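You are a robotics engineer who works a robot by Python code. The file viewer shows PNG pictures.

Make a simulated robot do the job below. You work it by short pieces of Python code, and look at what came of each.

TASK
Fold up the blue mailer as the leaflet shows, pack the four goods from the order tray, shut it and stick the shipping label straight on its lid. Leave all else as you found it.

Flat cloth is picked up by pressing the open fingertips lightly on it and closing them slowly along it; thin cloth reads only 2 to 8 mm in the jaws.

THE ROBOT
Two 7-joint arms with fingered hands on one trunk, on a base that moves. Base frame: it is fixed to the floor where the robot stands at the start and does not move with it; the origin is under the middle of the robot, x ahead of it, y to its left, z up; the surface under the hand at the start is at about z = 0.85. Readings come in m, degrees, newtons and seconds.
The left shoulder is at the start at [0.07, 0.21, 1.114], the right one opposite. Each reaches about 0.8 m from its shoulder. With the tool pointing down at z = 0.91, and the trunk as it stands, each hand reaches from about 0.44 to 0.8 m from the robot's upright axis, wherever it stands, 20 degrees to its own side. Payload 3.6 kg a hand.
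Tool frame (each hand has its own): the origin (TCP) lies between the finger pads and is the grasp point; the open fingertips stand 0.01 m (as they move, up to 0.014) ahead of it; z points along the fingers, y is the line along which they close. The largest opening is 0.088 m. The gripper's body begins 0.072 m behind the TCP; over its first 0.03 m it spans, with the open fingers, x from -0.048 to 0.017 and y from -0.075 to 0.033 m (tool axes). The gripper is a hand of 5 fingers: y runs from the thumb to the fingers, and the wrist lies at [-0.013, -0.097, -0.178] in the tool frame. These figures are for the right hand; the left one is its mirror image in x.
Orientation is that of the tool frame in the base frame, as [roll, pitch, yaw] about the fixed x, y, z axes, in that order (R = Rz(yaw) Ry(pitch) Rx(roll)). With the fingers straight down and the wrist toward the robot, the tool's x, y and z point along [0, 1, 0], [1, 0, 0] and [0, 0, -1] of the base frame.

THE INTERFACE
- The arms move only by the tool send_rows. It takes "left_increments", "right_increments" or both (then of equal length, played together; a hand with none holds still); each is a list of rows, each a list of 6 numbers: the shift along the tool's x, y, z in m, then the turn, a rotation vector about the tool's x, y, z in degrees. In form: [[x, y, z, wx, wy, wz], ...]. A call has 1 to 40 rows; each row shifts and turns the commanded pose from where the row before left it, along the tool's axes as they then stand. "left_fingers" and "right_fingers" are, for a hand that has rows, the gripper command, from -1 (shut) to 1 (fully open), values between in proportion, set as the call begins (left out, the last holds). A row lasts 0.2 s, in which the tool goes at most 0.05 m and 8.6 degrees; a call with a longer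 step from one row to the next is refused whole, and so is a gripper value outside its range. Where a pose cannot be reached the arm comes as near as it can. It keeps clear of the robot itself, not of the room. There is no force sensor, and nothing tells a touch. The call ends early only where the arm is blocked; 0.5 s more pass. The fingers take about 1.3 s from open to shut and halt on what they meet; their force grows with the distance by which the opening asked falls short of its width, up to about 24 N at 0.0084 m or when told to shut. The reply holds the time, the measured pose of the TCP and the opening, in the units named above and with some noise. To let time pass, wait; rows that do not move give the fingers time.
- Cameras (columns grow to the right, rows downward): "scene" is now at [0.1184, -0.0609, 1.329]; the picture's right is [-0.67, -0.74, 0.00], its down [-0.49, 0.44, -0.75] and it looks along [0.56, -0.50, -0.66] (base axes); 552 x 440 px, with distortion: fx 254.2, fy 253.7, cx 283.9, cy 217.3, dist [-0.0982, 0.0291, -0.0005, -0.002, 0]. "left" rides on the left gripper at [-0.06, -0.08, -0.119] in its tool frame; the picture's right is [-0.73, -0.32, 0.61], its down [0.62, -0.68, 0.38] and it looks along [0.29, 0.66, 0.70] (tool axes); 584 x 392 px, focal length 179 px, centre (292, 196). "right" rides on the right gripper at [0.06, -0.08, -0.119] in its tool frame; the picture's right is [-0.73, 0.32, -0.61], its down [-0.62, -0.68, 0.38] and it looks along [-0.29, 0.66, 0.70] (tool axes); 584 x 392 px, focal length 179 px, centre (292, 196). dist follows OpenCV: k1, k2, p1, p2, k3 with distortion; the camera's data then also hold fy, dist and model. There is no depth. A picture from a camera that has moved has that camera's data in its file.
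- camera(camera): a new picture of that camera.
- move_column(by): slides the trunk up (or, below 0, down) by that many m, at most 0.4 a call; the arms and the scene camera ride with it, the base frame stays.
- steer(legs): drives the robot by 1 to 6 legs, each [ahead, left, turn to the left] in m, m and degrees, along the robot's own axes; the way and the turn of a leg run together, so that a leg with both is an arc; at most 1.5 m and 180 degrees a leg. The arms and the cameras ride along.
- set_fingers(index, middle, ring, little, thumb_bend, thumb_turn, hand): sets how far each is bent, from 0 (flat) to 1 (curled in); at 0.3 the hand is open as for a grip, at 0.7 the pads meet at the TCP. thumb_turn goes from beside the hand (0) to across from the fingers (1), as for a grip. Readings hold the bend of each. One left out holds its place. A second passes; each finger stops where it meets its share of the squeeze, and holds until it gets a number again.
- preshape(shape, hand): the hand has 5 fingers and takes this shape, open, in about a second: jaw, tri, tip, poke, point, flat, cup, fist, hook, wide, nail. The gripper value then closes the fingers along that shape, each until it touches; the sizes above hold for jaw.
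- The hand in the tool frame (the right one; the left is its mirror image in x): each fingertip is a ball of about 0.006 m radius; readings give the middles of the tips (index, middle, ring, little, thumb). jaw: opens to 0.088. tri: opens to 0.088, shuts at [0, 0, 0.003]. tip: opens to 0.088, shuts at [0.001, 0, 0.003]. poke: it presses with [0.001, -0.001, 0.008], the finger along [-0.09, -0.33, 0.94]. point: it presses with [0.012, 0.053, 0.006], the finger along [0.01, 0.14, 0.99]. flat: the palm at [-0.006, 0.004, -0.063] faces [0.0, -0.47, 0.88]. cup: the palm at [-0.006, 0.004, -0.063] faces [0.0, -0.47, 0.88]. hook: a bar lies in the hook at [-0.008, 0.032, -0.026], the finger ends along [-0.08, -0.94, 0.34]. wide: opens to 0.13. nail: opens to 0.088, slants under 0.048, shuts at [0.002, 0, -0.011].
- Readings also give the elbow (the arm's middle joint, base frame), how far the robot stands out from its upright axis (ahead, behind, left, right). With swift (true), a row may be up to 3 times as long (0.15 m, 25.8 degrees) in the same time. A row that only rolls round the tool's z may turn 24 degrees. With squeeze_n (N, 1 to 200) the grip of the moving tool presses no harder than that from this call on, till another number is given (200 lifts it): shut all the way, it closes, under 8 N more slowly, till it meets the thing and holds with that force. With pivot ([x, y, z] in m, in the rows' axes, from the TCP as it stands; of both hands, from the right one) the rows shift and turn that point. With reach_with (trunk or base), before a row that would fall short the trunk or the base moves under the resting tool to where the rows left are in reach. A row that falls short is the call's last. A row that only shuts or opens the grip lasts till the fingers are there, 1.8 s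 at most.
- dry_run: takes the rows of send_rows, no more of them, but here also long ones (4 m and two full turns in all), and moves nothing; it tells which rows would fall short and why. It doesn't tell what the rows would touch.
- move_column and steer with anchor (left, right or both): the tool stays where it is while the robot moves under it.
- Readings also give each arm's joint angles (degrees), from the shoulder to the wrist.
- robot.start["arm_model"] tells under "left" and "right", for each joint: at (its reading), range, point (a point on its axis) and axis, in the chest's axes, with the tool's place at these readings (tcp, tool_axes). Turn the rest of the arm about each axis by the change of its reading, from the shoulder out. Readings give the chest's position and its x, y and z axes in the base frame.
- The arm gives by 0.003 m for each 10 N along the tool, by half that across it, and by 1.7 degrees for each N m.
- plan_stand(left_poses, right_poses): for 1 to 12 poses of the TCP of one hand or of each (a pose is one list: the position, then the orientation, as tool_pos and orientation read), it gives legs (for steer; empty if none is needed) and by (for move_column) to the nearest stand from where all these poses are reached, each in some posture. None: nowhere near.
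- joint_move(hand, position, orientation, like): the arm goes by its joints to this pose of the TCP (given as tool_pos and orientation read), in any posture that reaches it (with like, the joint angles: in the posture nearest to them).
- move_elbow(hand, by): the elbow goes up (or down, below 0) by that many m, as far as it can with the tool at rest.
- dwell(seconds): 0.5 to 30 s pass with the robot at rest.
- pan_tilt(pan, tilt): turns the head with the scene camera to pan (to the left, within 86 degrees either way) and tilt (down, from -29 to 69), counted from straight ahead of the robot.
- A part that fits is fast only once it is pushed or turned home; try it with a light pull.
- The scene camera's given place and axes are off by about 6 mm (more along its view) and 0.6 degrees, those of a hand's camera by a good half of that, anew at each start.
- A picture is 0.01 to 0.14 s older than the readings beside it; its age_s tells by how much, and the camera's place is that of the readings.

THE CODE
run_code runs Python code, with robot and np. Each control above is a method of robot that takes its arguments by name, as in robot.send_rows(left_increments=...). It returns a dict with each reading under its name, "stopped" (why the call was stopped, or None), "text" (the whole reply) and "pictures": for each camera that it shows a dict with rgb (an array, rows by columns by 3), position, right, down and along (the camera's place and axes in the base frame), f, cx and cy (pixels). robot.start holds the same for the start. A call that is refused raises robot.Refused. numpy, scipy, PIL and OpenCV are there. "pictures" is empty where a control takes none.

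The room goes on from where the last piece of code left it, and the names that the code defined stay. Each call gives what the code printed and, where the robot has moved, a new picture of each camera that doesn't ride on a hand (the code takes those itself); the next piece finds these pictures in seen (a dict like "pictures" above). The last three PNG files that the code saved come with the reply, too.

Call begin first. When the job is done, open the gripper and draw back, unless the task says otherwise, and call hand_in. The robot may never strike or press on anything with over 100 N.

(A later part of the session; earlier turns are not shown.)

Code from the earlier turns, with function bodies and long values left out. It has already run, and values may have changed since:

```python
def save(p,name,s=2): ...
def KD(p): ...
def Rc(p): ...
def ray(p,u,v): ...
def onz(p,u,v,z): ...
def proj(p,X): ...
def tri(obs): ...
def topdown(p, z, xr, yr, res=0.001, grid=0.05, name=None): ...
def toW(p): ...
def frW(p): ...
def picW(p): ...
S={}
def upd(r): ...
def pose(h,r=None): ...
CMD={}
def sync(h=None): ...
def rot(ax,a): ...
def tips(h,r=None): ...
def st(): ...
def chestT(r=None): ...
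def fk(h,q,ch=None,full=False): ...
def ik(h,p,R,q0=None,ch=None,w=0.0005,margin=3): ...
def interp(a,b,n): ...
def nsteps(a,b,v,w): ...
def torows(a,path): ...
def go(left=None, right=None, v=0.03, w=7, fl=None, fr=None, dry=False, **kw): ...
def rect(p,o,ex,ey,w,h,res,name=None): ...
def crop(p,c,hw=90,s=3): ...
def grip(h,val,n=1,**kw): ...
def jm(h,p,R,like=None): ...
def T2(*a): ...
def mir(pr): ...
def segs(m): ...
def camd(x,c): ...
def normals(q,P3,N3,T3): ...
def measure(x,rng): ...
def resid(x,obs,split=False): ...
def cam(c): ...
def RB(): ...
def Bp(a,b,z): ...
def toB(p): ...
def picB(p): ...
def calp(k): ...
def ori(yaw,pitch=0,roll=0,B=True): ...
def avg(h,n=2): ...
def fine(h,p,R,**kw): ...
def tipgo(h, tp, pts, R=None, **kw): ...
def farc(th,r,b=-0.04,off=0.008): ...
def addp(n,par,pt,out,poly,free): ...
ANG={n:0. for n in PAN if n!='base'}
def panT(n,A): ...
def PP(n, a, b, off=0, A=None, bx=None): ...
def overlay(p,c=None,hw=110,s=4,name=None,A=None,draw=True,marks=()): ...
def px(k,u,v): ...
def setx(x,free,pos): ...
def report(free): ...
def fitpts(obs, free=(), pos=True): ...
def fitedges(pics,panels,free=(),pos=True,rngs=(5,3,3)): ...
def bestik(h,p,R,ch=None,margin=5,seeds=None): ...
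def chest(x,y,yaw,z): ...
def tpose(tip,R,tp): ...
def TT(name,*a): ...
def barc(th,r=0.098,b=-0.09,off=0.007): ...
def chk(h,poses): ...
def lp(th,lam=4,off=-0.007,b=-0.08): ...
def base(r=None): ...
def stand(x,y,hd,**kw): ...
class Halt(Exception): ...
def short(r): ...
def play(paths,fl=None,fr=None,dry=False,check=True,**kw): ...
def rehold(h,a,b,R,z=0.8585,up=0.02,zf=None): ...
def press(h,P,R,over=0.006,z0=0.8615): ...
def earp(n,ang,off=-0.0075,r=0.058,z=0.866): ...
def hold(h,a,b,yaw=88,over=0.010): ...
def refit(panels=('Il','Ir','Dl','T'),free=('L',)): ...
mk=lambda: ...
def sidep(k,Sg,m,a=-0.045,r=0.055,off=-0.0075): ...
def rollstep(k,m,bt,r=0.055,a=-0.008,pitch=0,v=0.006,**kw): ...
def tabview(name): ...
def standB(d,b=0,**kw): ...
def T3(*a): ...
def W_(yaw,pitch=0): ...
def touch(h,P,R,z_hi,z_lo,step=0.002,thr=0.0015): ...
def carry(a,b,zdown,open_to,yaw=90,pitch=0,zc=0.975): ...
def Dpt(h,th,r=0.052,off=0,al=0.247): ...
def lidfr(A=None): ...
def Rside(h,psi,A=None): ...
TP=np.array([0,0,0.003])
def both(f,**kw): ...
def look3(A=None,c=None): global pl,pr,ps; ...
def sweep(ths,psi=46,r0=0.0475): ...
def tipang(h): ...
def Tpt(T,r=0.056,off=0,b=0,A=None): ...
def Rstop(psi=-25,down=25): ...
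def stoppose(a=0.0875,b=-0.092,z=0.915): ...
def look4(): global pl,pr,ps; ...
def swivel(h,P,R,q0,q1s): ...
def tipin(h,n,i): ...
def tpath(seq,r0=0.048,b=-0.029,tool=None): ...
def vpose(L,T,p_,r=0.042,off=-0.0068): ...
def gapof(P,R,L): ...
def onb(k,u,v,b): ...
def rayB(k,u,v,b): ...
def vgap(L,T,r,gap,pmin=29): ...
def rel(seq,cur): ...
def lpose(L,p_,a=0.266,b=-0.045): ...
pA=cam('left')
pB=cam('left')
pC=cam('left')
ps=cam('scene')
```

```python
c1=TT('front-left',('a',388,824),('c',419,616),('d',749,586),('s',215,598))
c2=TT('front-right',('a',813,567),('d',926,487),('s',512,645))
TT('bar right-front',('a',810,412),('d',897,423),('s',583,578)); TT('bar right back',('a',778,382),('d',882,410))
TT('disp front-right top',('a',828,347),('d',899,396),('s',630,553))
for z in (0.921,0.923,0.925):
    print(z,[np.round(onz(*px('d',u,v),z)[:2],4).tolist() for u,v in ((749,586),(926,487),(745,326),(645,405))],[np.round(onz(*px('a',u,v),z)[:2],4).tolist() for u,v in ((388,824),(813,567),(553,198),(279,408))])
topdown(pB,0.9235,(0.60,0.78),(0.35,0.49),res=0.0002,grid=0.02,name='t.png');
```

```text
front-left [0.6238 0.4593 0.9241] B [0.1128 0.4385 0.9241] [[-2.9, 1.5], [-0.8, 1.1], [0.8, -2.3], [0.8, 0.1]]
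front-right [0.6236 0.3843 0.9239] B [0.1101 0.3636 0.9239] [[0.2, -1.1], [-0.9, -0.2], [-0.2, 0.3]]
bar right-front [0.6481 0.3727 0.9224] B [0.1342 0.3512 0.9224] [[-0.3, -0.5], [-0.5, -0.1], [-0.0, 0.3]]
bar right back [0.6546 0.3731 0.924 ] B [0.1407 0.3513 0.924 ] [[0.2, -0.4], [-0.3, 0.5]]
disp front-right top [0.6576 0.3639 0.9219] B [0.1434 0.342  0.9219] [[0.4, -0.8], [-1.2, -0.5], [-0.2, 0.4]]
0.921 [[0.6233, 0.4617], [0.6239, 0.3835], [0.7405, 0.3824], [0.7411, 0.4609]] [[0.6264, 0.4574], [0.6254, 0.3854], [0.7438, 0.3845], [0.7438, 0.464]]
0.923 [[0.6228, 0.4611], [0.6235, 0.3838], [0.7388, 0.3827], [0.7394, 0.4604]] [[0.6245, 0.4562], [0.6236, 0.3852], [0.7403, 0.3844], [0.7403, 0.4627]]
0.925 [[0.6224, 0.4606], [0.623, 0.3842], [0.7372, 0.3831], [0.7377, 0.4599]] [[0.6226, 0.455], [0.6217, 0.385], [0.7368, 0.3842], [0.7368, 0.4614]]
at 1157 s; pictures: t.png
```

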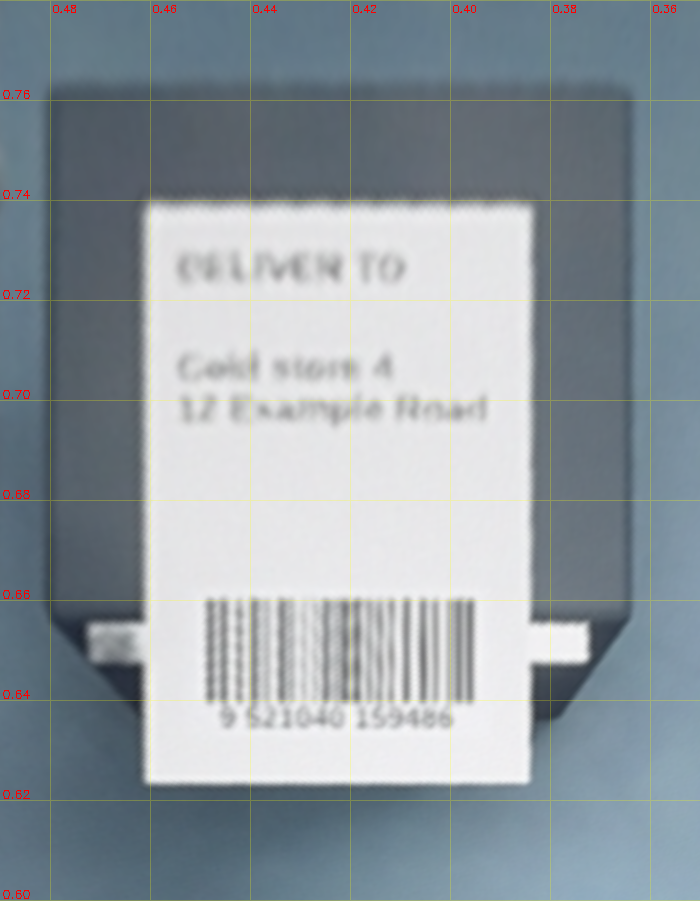

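```python
go(left=((0.56,0.36,0.95),W_(0,58)),v=0.02,w=5)
upd(robot.preshape(shape='tri',hand='left')); grip('left',0.03/0.044-1); print(S['r']['left_fingertips'])
RL=W_(0,62); G=np.array([0.6365,0.4215,0.924])
fine('left',G-RL@TP-[0.04,0,0],RL,v=0.015,w=4); st()
LC=[np.array([x,y,0.924]) for x,y in ((0.623,0.460),(0.623,0.384),(0.738,0.384),(0.738,0.460))]
pl=cam('left'); overlay(pl,G,(110,90),5,name='l.png',draw=False,marks=LC);
ps=cam('scene'); overlay(ps,(0.58,0.415,0.91),(70,70),7,name='s.png',draw=False,marks=LC);
print(tips('left'))
```

```text
[[-0.0072, 0.0211, 0.0031], [0.0078, 0.0207, 0.0024], [0.02, -0.006, -0.046], [0.0306, -0.007, -0.052], [0.0001, -0.0222, 0.0033]]
left [0.5937 0.4205 0.9234] z [ 0.88  0.01 -0.47] y [ 0.47 -0.    0.88] open 0.0286 err [-0.1 -1.  -2. ] 0.4deg q [-4.6, 35.4, -35.8, 86.2, -110.2, -45.7, 143.1]
right [ 0.4899 -0.1578  1.0807] z [ 0.35  0.24 -0.9 ] y [0.76 0.49 0.43] open 0.0878 err [ 0.6 -1.3  0.3] 0.2deg q [-63.5, 64.3, 42.6, 128.2, -80.0, 21.1, 142.4]
t 1163.9 stopped None chest [0.0996 0.1623 1.3354]
[[0.6064 0.4133 0.9406]
 [0.6055 0.4283 0.9406]
 [0.5502 0.4402 0.9397]
 [0.5452 0.4507 0.9416]
 [0.5863 0.4206 0.9022]]
at 1164 s; pictures: scene, l.png, s.png
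```

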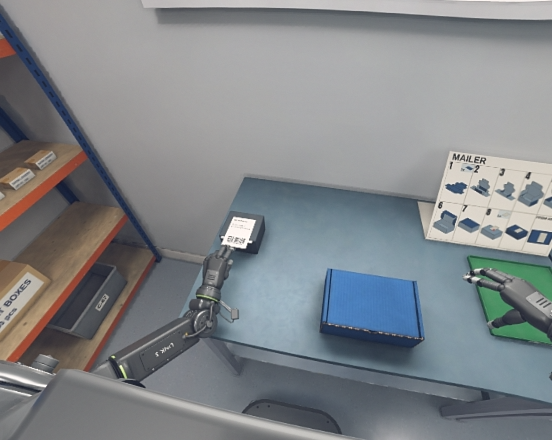

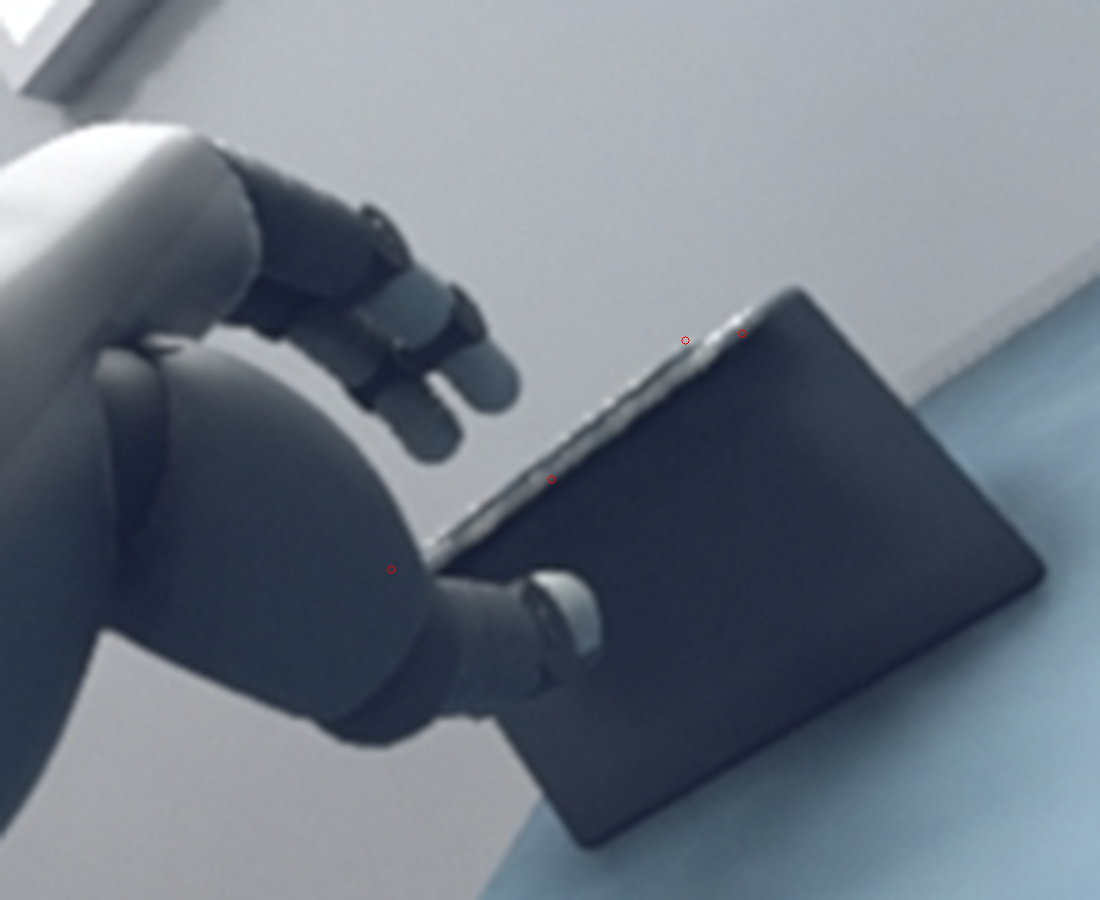

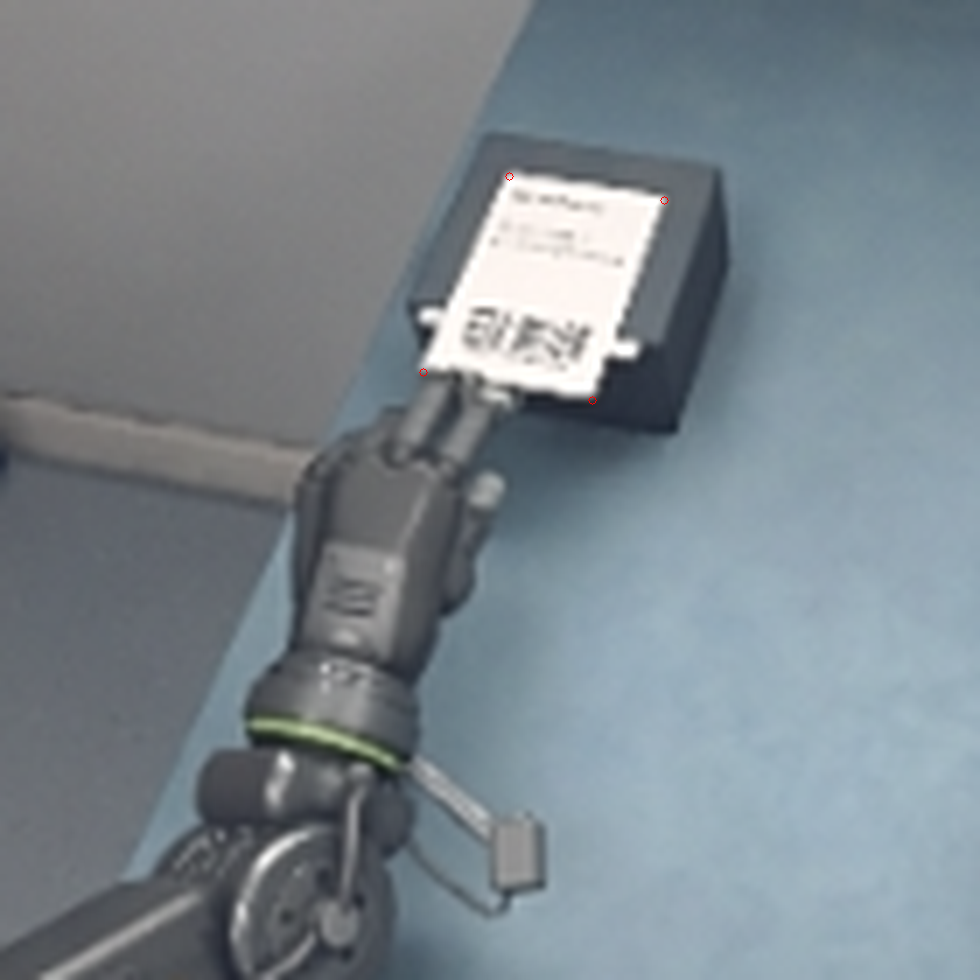

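```python
CMD['left']=avg('left',1)
go(left=(G-RL@TP,RL),v=0.008); st(); print(tips('left')[[0,1,4]])
e=pose('left')[0]-CMD['left'][0]
if abs(e[2])>0.001: CMD['left']=avg('left',1); go(left=(G-RL@TP,RL),v=0.004)
grip('left',-1,squeeze_n=7); upd(robot.dwell(seconds=0.5)); st(); print(tips('left')[[0,1,4]],S['r']['left_fingertips'])
pl=cam('left'); overlay(pl,G,(110,90),5,name='l.png',draw=False,marks=LC);
ps=cam('scene'); overlay(ps,(0.65,0.415,0.91),(45,45),10,name='s.png',draw=False,marks=LC);
```

```text
left [0.6335 0.4212 0.925 ] z [ 0.88 -0.   -0.47] y [ 0.47 -0.01  0.88] open 0.0286 err [-0.3 -0.3 -0.4] 0.5deg q [2.5, 33.5, -37.2, 80.2, -110.4, -42.9, 145.3]
right [ 0.4902 -0.1579  1.0806] z [ 0.35  0.24 -0.9 ] y [0.76 0.49 0.43] open 0.0878 err [ 0.9 -1.4  0.2] 0.2deg q [-63.5, 64.3, 42.6, 128.2, -80.0, 21.1, 142.5]
t 1166.1 stopped None chest [0.1    0.1623 1.3354]
[[0.6461 0.4138 0.9422]
 [0.6454 0.4288 0.9422]
 [0.626  0.4214 0.9038]]
left [0.6343 0.4217 0.9251] z [ 0.89 -0.   -0.46] y [ 0.46 -0.01  0.89] open 0.002 err [ 0.5  0.2 -0.3] 0.5deg q [2.6, 33.5, -37.3, 80.1, -110.6, -43.0, 145.5]
right [ 0.4903 -0.1582  1.0805] z [ 0.35  0.24 -0.91] y [0.76 0.49 0.42] open 0.0878 err [ 1.  -1.7  0.1] 0.2deg q [-63.5, 64.3, 42.6, 128.1, -80.0, 21.1, 142.4]
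t 1168.3 stopped None chest [0.0999 0.1645 1.3363]
[[0.6398 0.4146 0.9291]
 [0.6405 0.4299 0.9299]
 [0.634  0.4226 0.9194]] [[-0.0071, 0.0061, 0.003], [0.0082, 0.007, 0.0032], [0.0213, -0.0052, -0.0513], [0.0303, -0.0074, -0.0567], [0.0008, -0.0052, 0.0024]]
at 1168 s; pictures: scene, l.png, s.png
```

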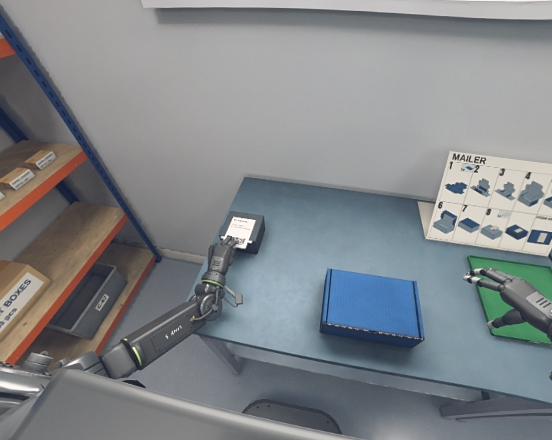

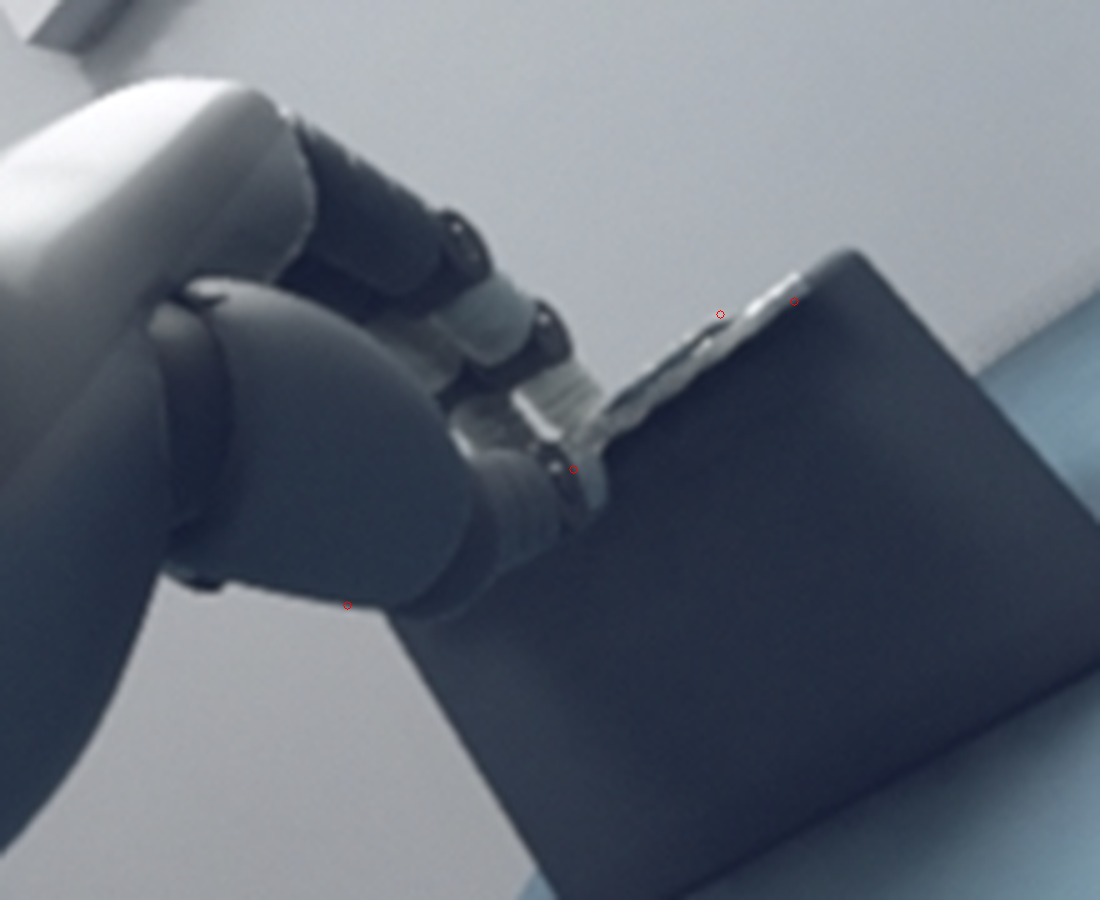

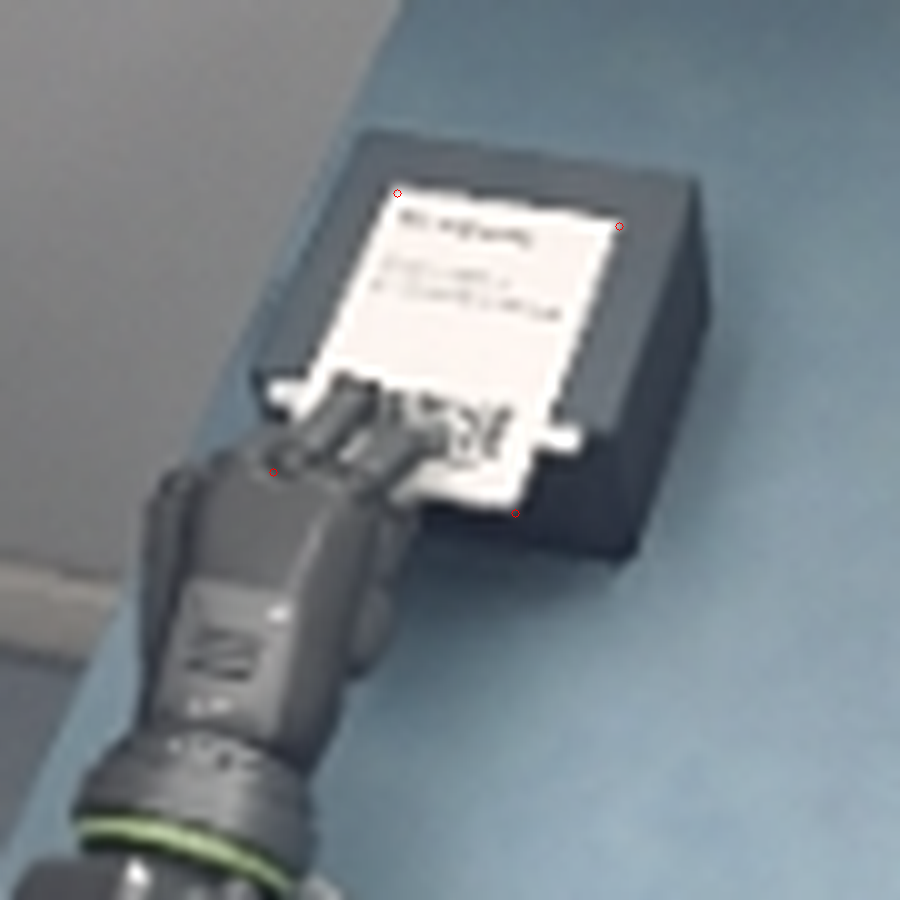

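```python
P0=CMD['left'][0].copy()
go(left=[(P0+[-0.002,0,0.006],None),(P0+[-0.004,0,0.02],None)],v=0.003); st(); print(S['r']['left_fingertips'])
pl=cam('left'); overlay(pl,G,(110,90),5,name='l.png',draw=False,marks=LC);
ps=cam('scene'); overlay(ps,(0.65,0.415,0.91),(45,45),10,name='s.png',draw=False,marks=LC);
pr=cam('right'); overlay(pr,G,(50,40),8,name='r.png',draw=False,marks=LC);
```

```text
left [0.6286 0.4225 0.9441] z [ 0.88 -0.   -0.47] y [ 0.47 -0.01  0.88] open 0.0002 err [-1.2  1.  -1.3] 0.4deg q [-0.8, 34.3, -33.2, 86.3, -108.7, -39.7, 141.5]
right [ 0.49   -0.1578  1.0807] z [ 0.35  0.24 -0.91] y [0.76 0.49 0.42] open 0.0878 err [ 0.7 -1.3  0.3] 0.2deg q [-63.5, 64.2, 42.7, 128.2, -80.0, 21.2, 142.6]
t 1170.3 stopped None chest [0.0995 0.1649 1.3358]
[[-0.0075, 0.0047, 0.0025], [0.0069, 0.006, 0.0033], [0.0207, -0.0048, -0.0552], [0.0313, -0.0056, -0.0599], [-0.0001, -0.004, 0.0015]]
at 1170 s; pictures: scene, l.png, s.png, r.png
```

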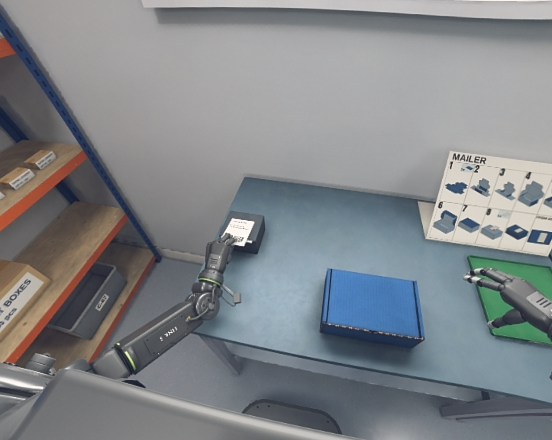

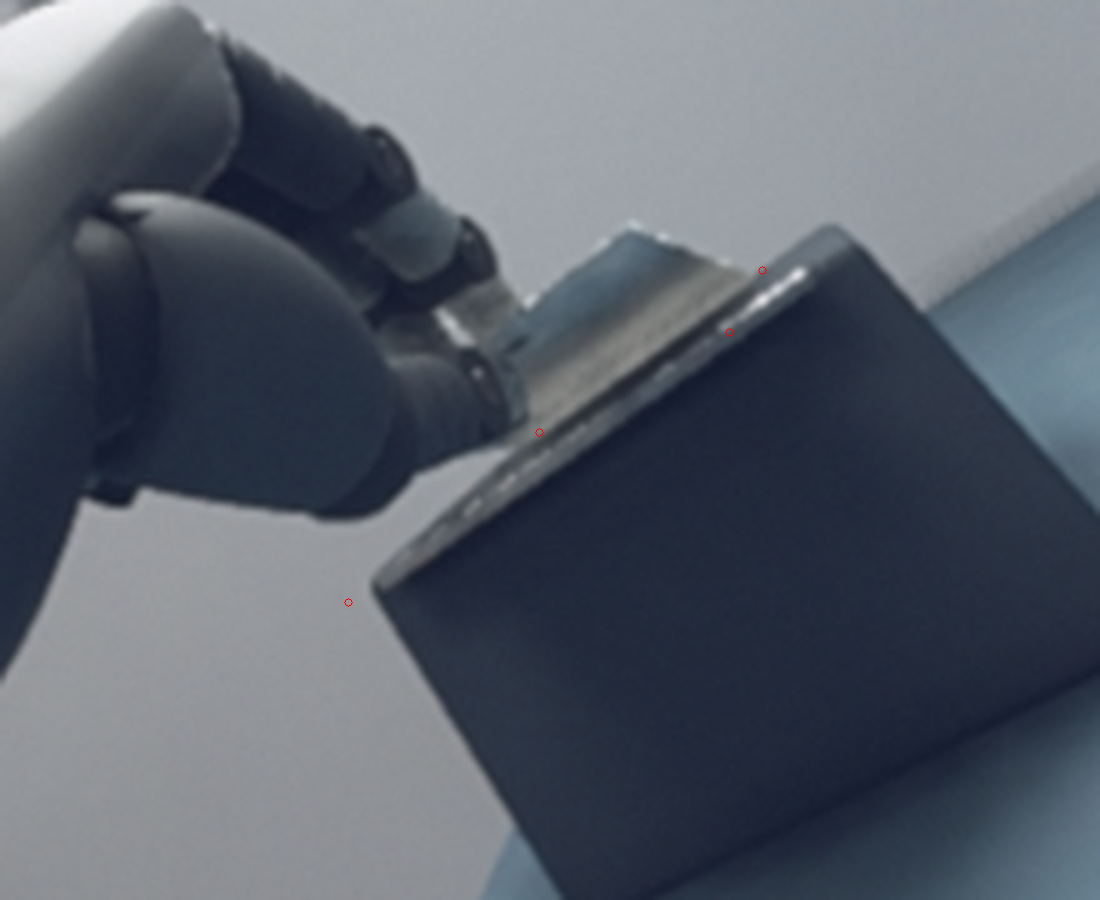

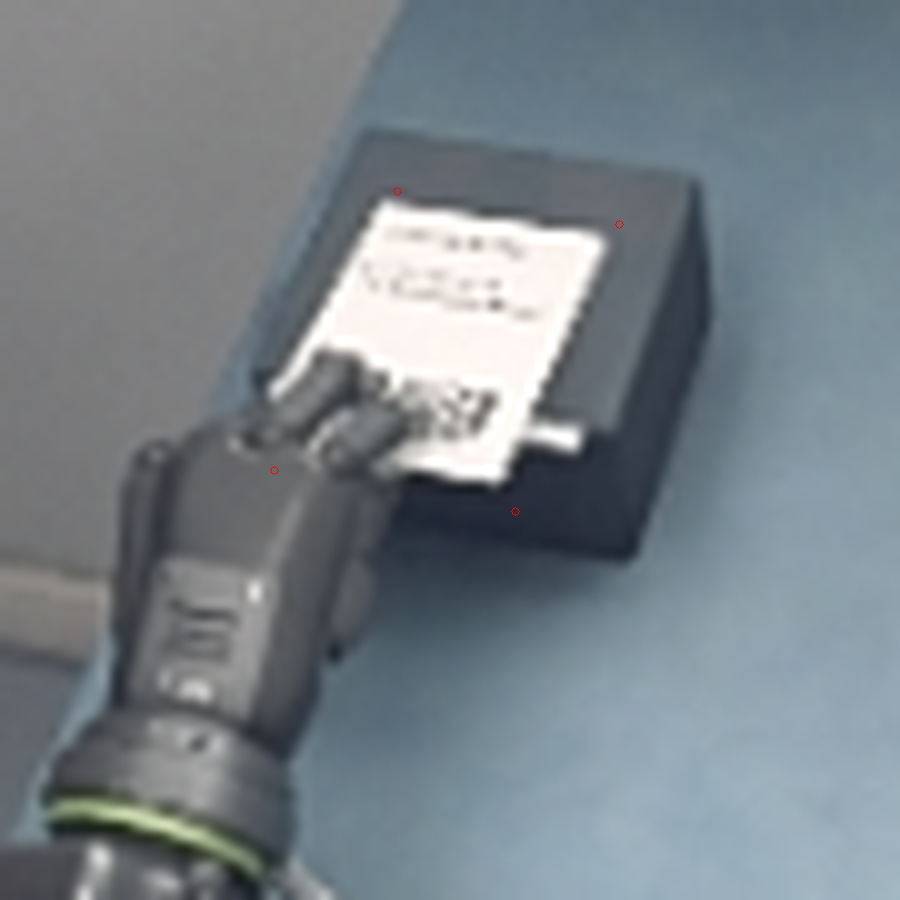

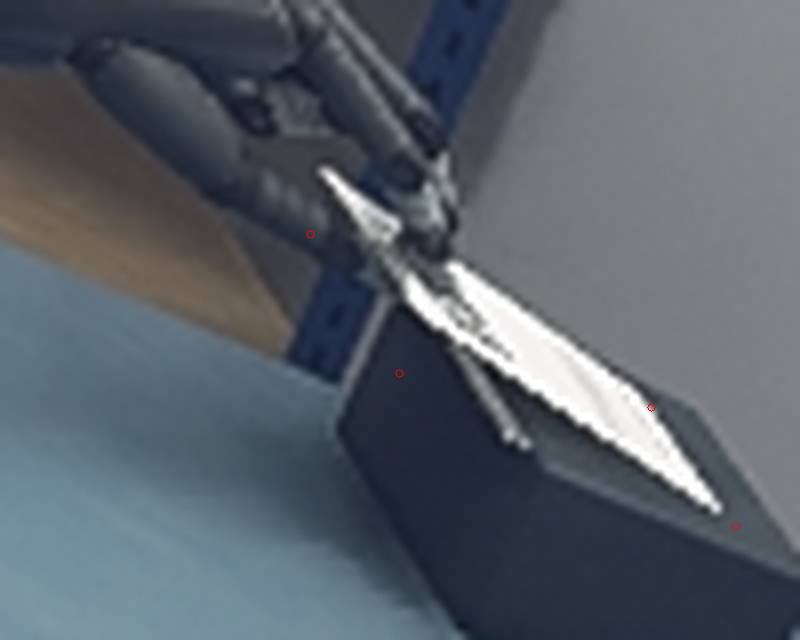

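```python
go(left=[(P0+[-0.008,0,0.05],None),(P0+[-0.02,0,0.10],None)],v=0.008); upd(robot.dwell(seconds=1)); st(); print(S['r']['left_fingertips'])
c=pose('left')[0]+[0.04,0,-0.02]
pl=cam('left'); overlay(pl,c,(110,90),5,name='l.png',draw=False);
ps=cam('scene'); overlay(ps,c,(45,45),10,name='s.png',draw=False);
pr=cam('right'); overlay(pr,c,(60,50),8,name='r.png',draw=False);
```

```text
left [0.6142 0.4237 1.0247] z [ 0.88 -0.   -0.47] y [ 0.47 -0.    0.88] open 0.0002 err [ 0.3  2.2 -0.7] 0.3deg q [-9.1, 37.4, -22.1, 107.1, -91.3, -31.2, 120.6]
right [ 0.4899 -0.1578  1.0807] z [ 0.35  0.24 -0.9 ] y [0.76 0.49 0.43] open 0.0878 err [ 0.6 -1.3  0.3] 0.2deg q [-63.5, 64.2, 42.7, 128.2, -80.0, 21.2, 142.5]
t 1174.0 stopped None chest [0.0995 0.1649 1.3358]
[[-0.0075, 0.0047, 0.0025], [0.0069, 0.0047, 0.003], [0.0207, -0.0048, -0.0552], [0.0313, -0.0056, -0.0599], [0.0007, -0.0024, 0.0017]]
at 1174 s; pictures: scene, l.png, s.png, r.png
```

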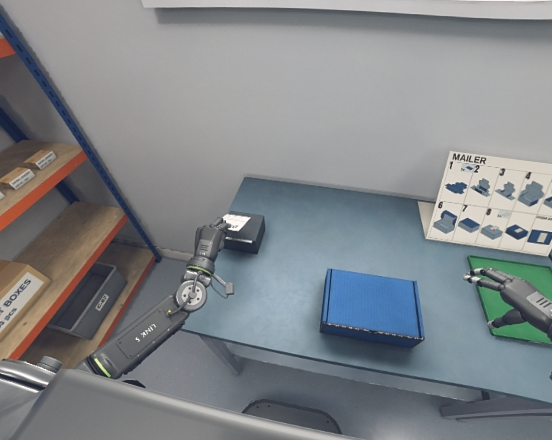

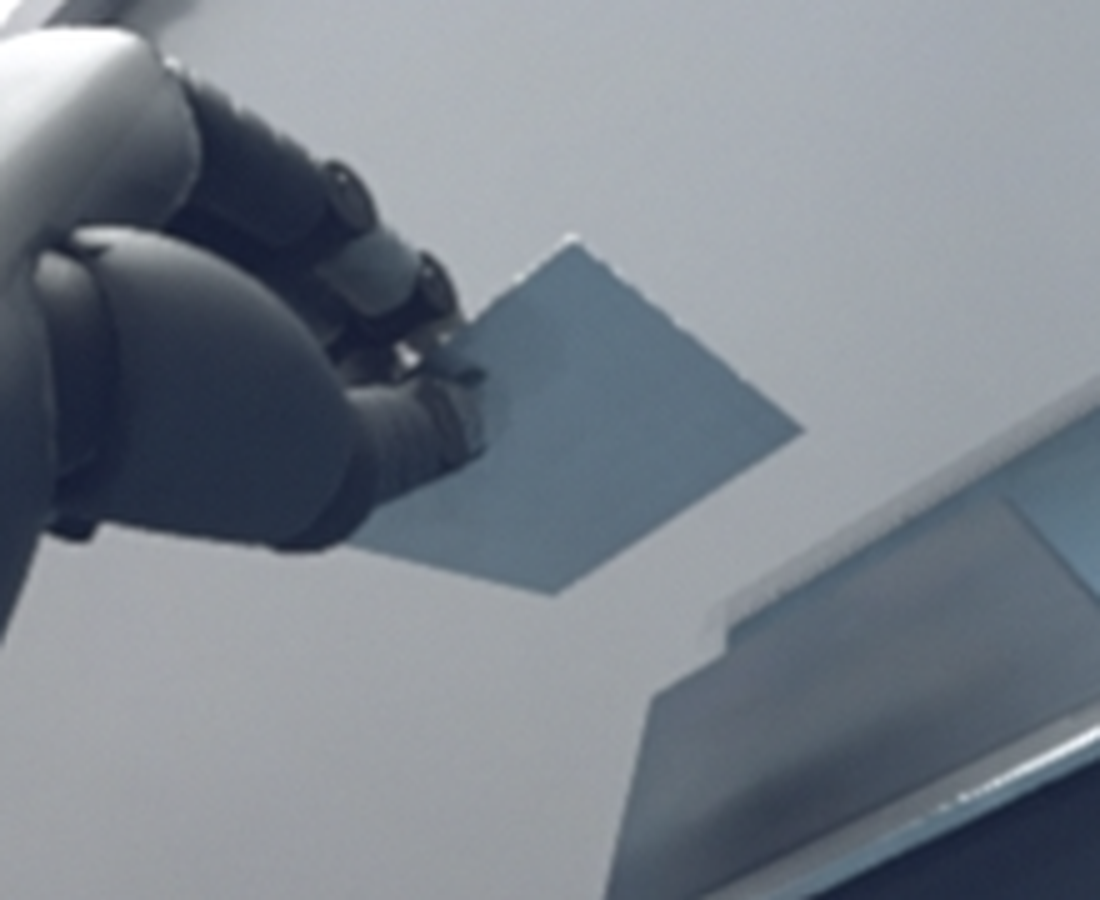

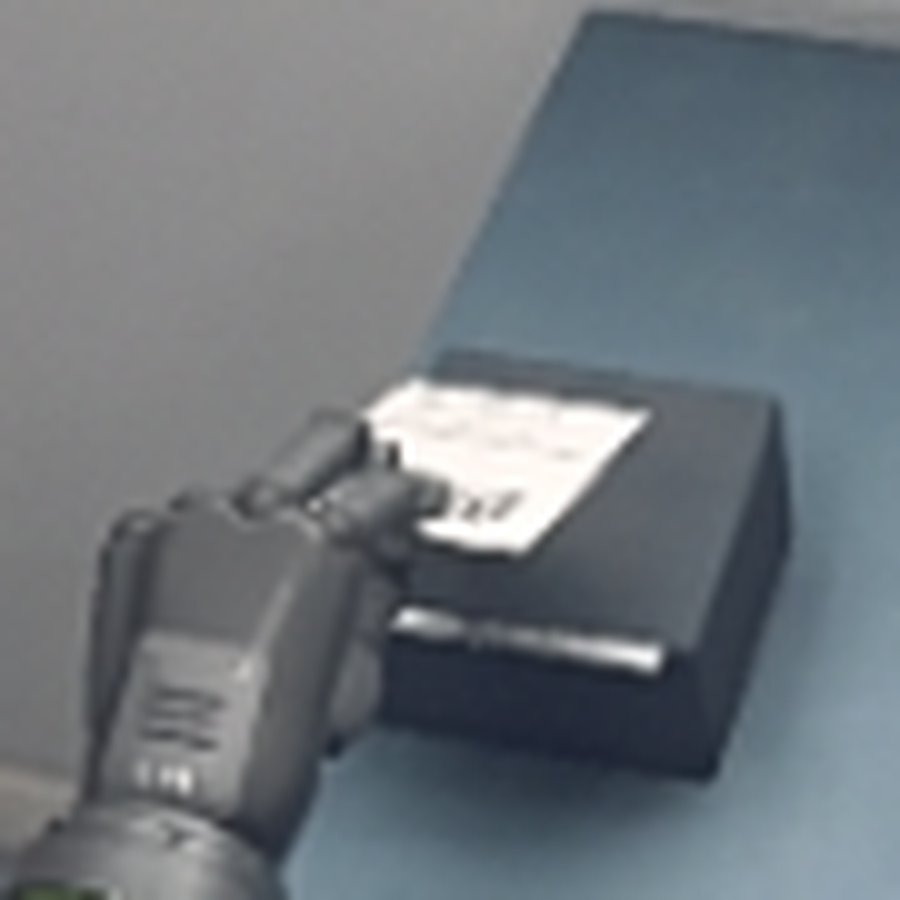

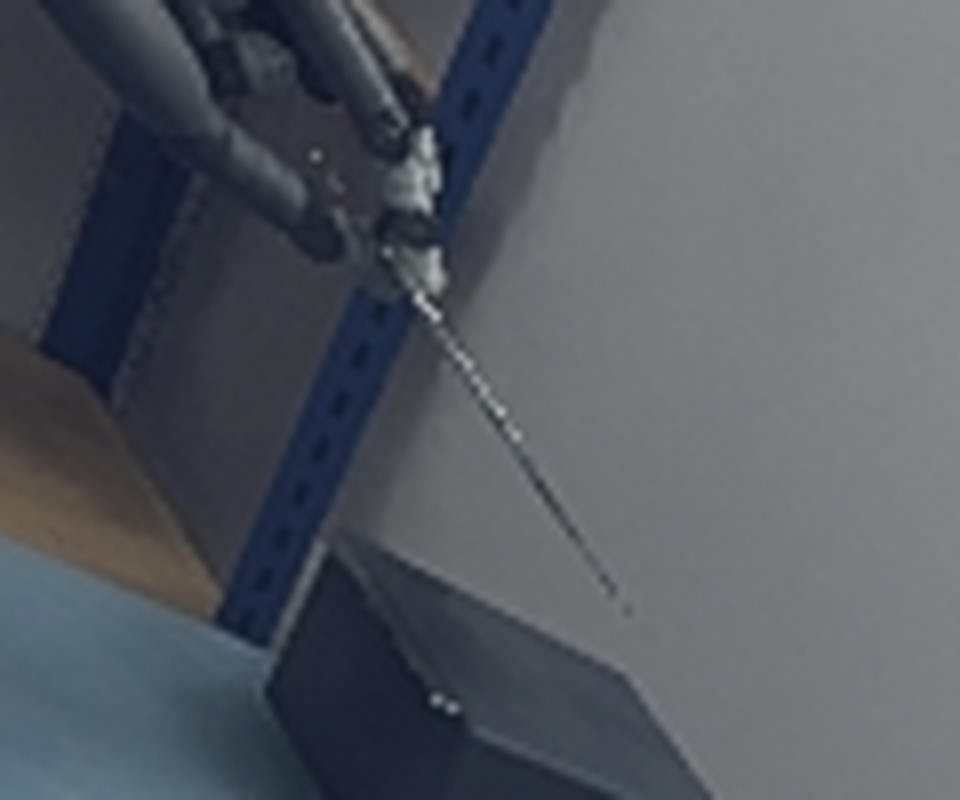

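```python
cs=[TT('fr',('l',573,238),('s',523,552)),TT('br',('l',805,430),('s',651,412),('r',630,612)),TT('bl',('l',553,597),('s',414,378))]
P,R=pose('left'); print([np.round(R.T@(c-P),4) for c in cs], np.linalg.norm(cs[0]-cs[1]),np.linalg.norm(cs[2]-cs[1]))
go(left=((0.57,0.40,1.04),None),v=0.015)
standB(0.46,-0.15); upd(robot.pan_tilt(pan=15,tilt=52)); st()
ANG.update(L=93,T=88)
ps=cam('scene'); overlay(ps,Bp(0,0,0.94),(75,65),7,name='s.png');
pl=cam('left'); overlay(pl,None,s=2,name='l.png');
```

```text
fr [0.6062 0.3859 1.0295] B [0.0927 0.3657 1.0295] [[0.8, -0.3], [-0.2, -0.0]]
br [0.7014 0.3867 0.9767] B [0.1879 0.3634 0.9767] [[-1.1, -2.3], [-0.8, 0.7], [0.5, 1.1]]
bl [0.7073 0.4633 0.9726] B [0.1963 0.4397 0.9726] [[0.6, -0.3], [-0.3, 0.0]]
[array([-0.0378,  0.0007, -0.0092]), array([-0.0368, -0.0014,  0.0995]), array([ 0.0397, -0.0026,  0.1066])] 0.10880304968233682 0.07686657035573982
base [ 0.071 -0.145  1.5  ] None []
left [0.5399 0.0933 1.0399] z [ 0.88  0.   -0.47] y [0.47 0.01 0.88] open 0.0002 err [ 0.7  1.1 -1.1] 0.1deg q [-17.5, 37.2, -21.1, 117.3, -88.7, -34.1, 113.3]
right [ 0.465  -0.4651  1.0808] z [ 0.35  0.24 -0.91] y [0.76 0.5  0.42] open 0.0878 err [-1.2  1.5  0.6] 0.3deg q [-63.5, 64.2, 42.7, 128.2, -80.0, 21.2, 142.6]
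t 1179.1 stopped None chest [ 0.073  -0.1475  1.3368]
at 1179 s; pictures: scene, s.png, l.png
```

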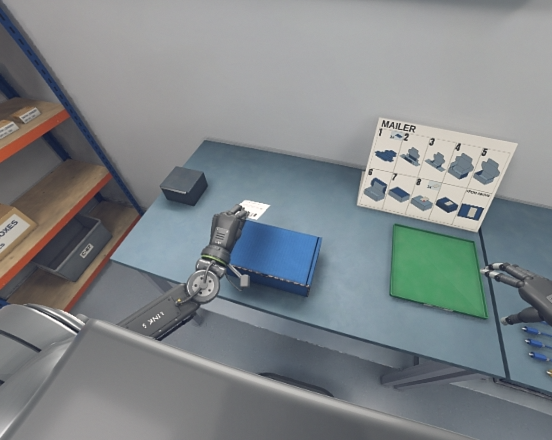

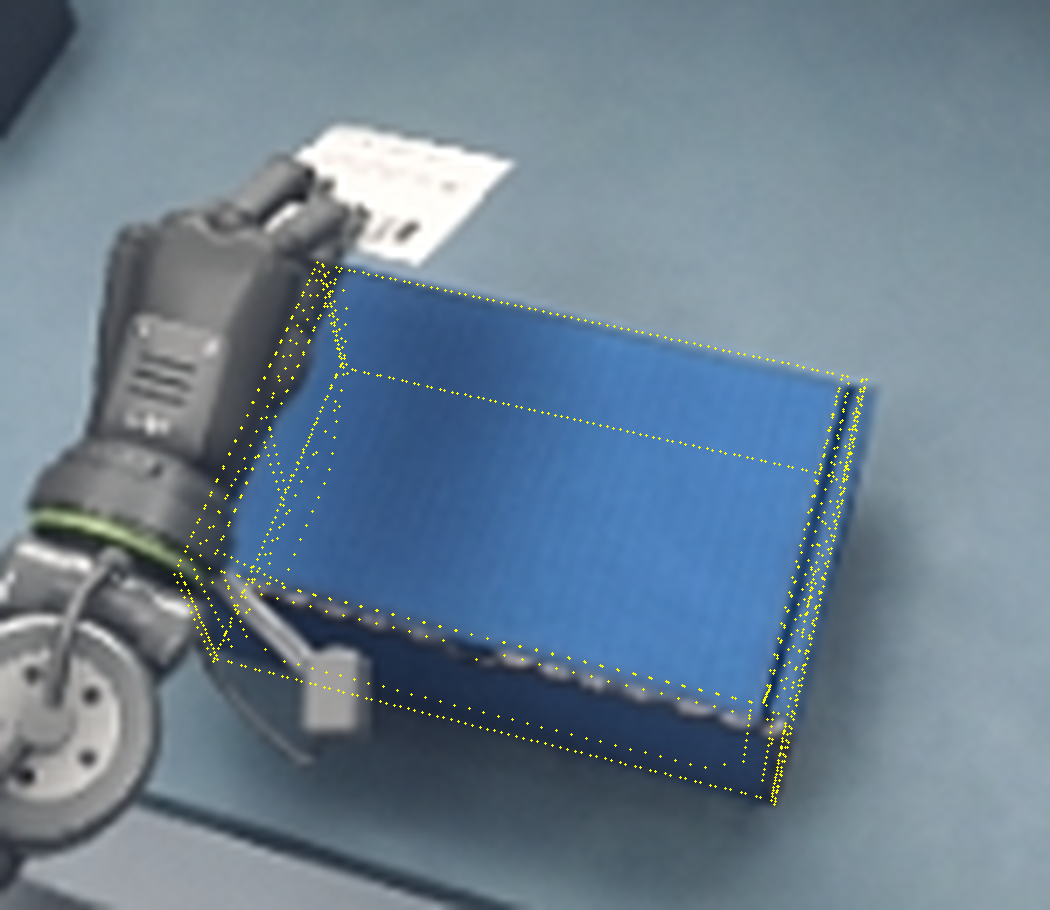

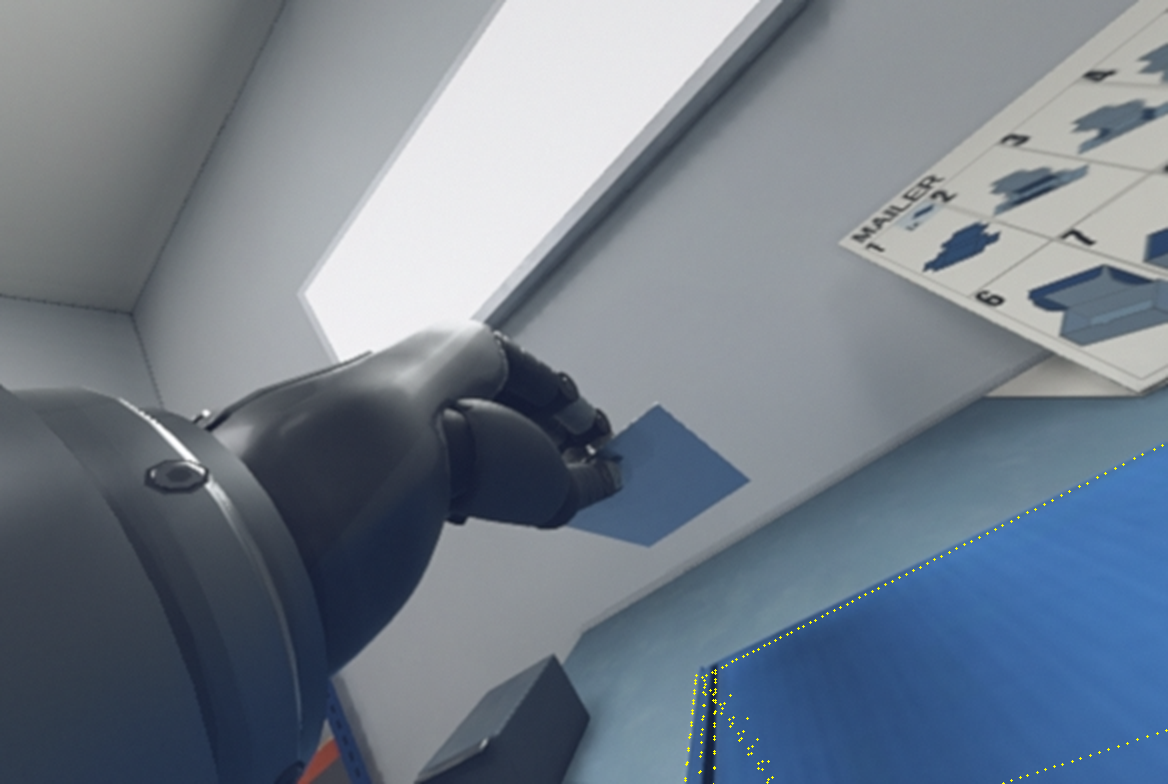

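```python
RP=ori(80,15); Pq=Bp(0.0,-0.30,1.05)
q,e1,e2=ik('right',Pq,RP,[70,40,-95,100,90,-40,-10],margin=10); print(np.round(q),e1,e2)
jm('right',Pq,RP,like=q); sync('right')
go(right=(Bp(0.04,-0.125,0.99),RP),v=0.025,fr=-0.95)
go(left=(Bp(-0.04,-0.02,1.01),ori(0,62)),v=0.012); upd(robot.dwell(seconds=1)); st()
def look5(marks=(),draw=False):
    global ps,pl,pr
    ps=cam('scene'); overlay(ps,Bp(0,0,0.94),(62,52),9,name='s.png',draw=draw,marks=marks);
    pl=cam('left'); overlay(pl,None,s=2,name='l.png',draw=draw,marks=marks);
    pr=cam('right'); overlay(pr,Bp(-0.01,-0.02,0.94),(140,120),4,name='r.png',draw=draw,marks=marks);
look5()
```

```text
[ 64.  61. -83. 104. 119. -42. -61.] 7.28804118055082e-07 0.00016594138945091798
left [ 0.4902 -0.0023  1.011 ] z [ 0.88  0.02 -0.47] y [0.47 0.01 0.88] open 0.0002 err [3.7 1.7 1. ] 0.3deg q [-20.7, 25.3, -33.5, 116.7, -101.0, -42.1, 107.4]
right [ 0.5709 -0.1086  0.989 ] z [ 0.04  0.25 -0.97] y [0.14 0.96 0.26] open 0.0018 err [ 1.  -2.3 -1. ] 0.3deg q [62.7, 30.9, -87.4, 88.0, 98.8, -32.2, -41.7]
t 1189.9 stopped None chest [ 0.075  -0.1469  1.3354]
at 1190 s; pictures: scene, s.png, l.png, r.png
```

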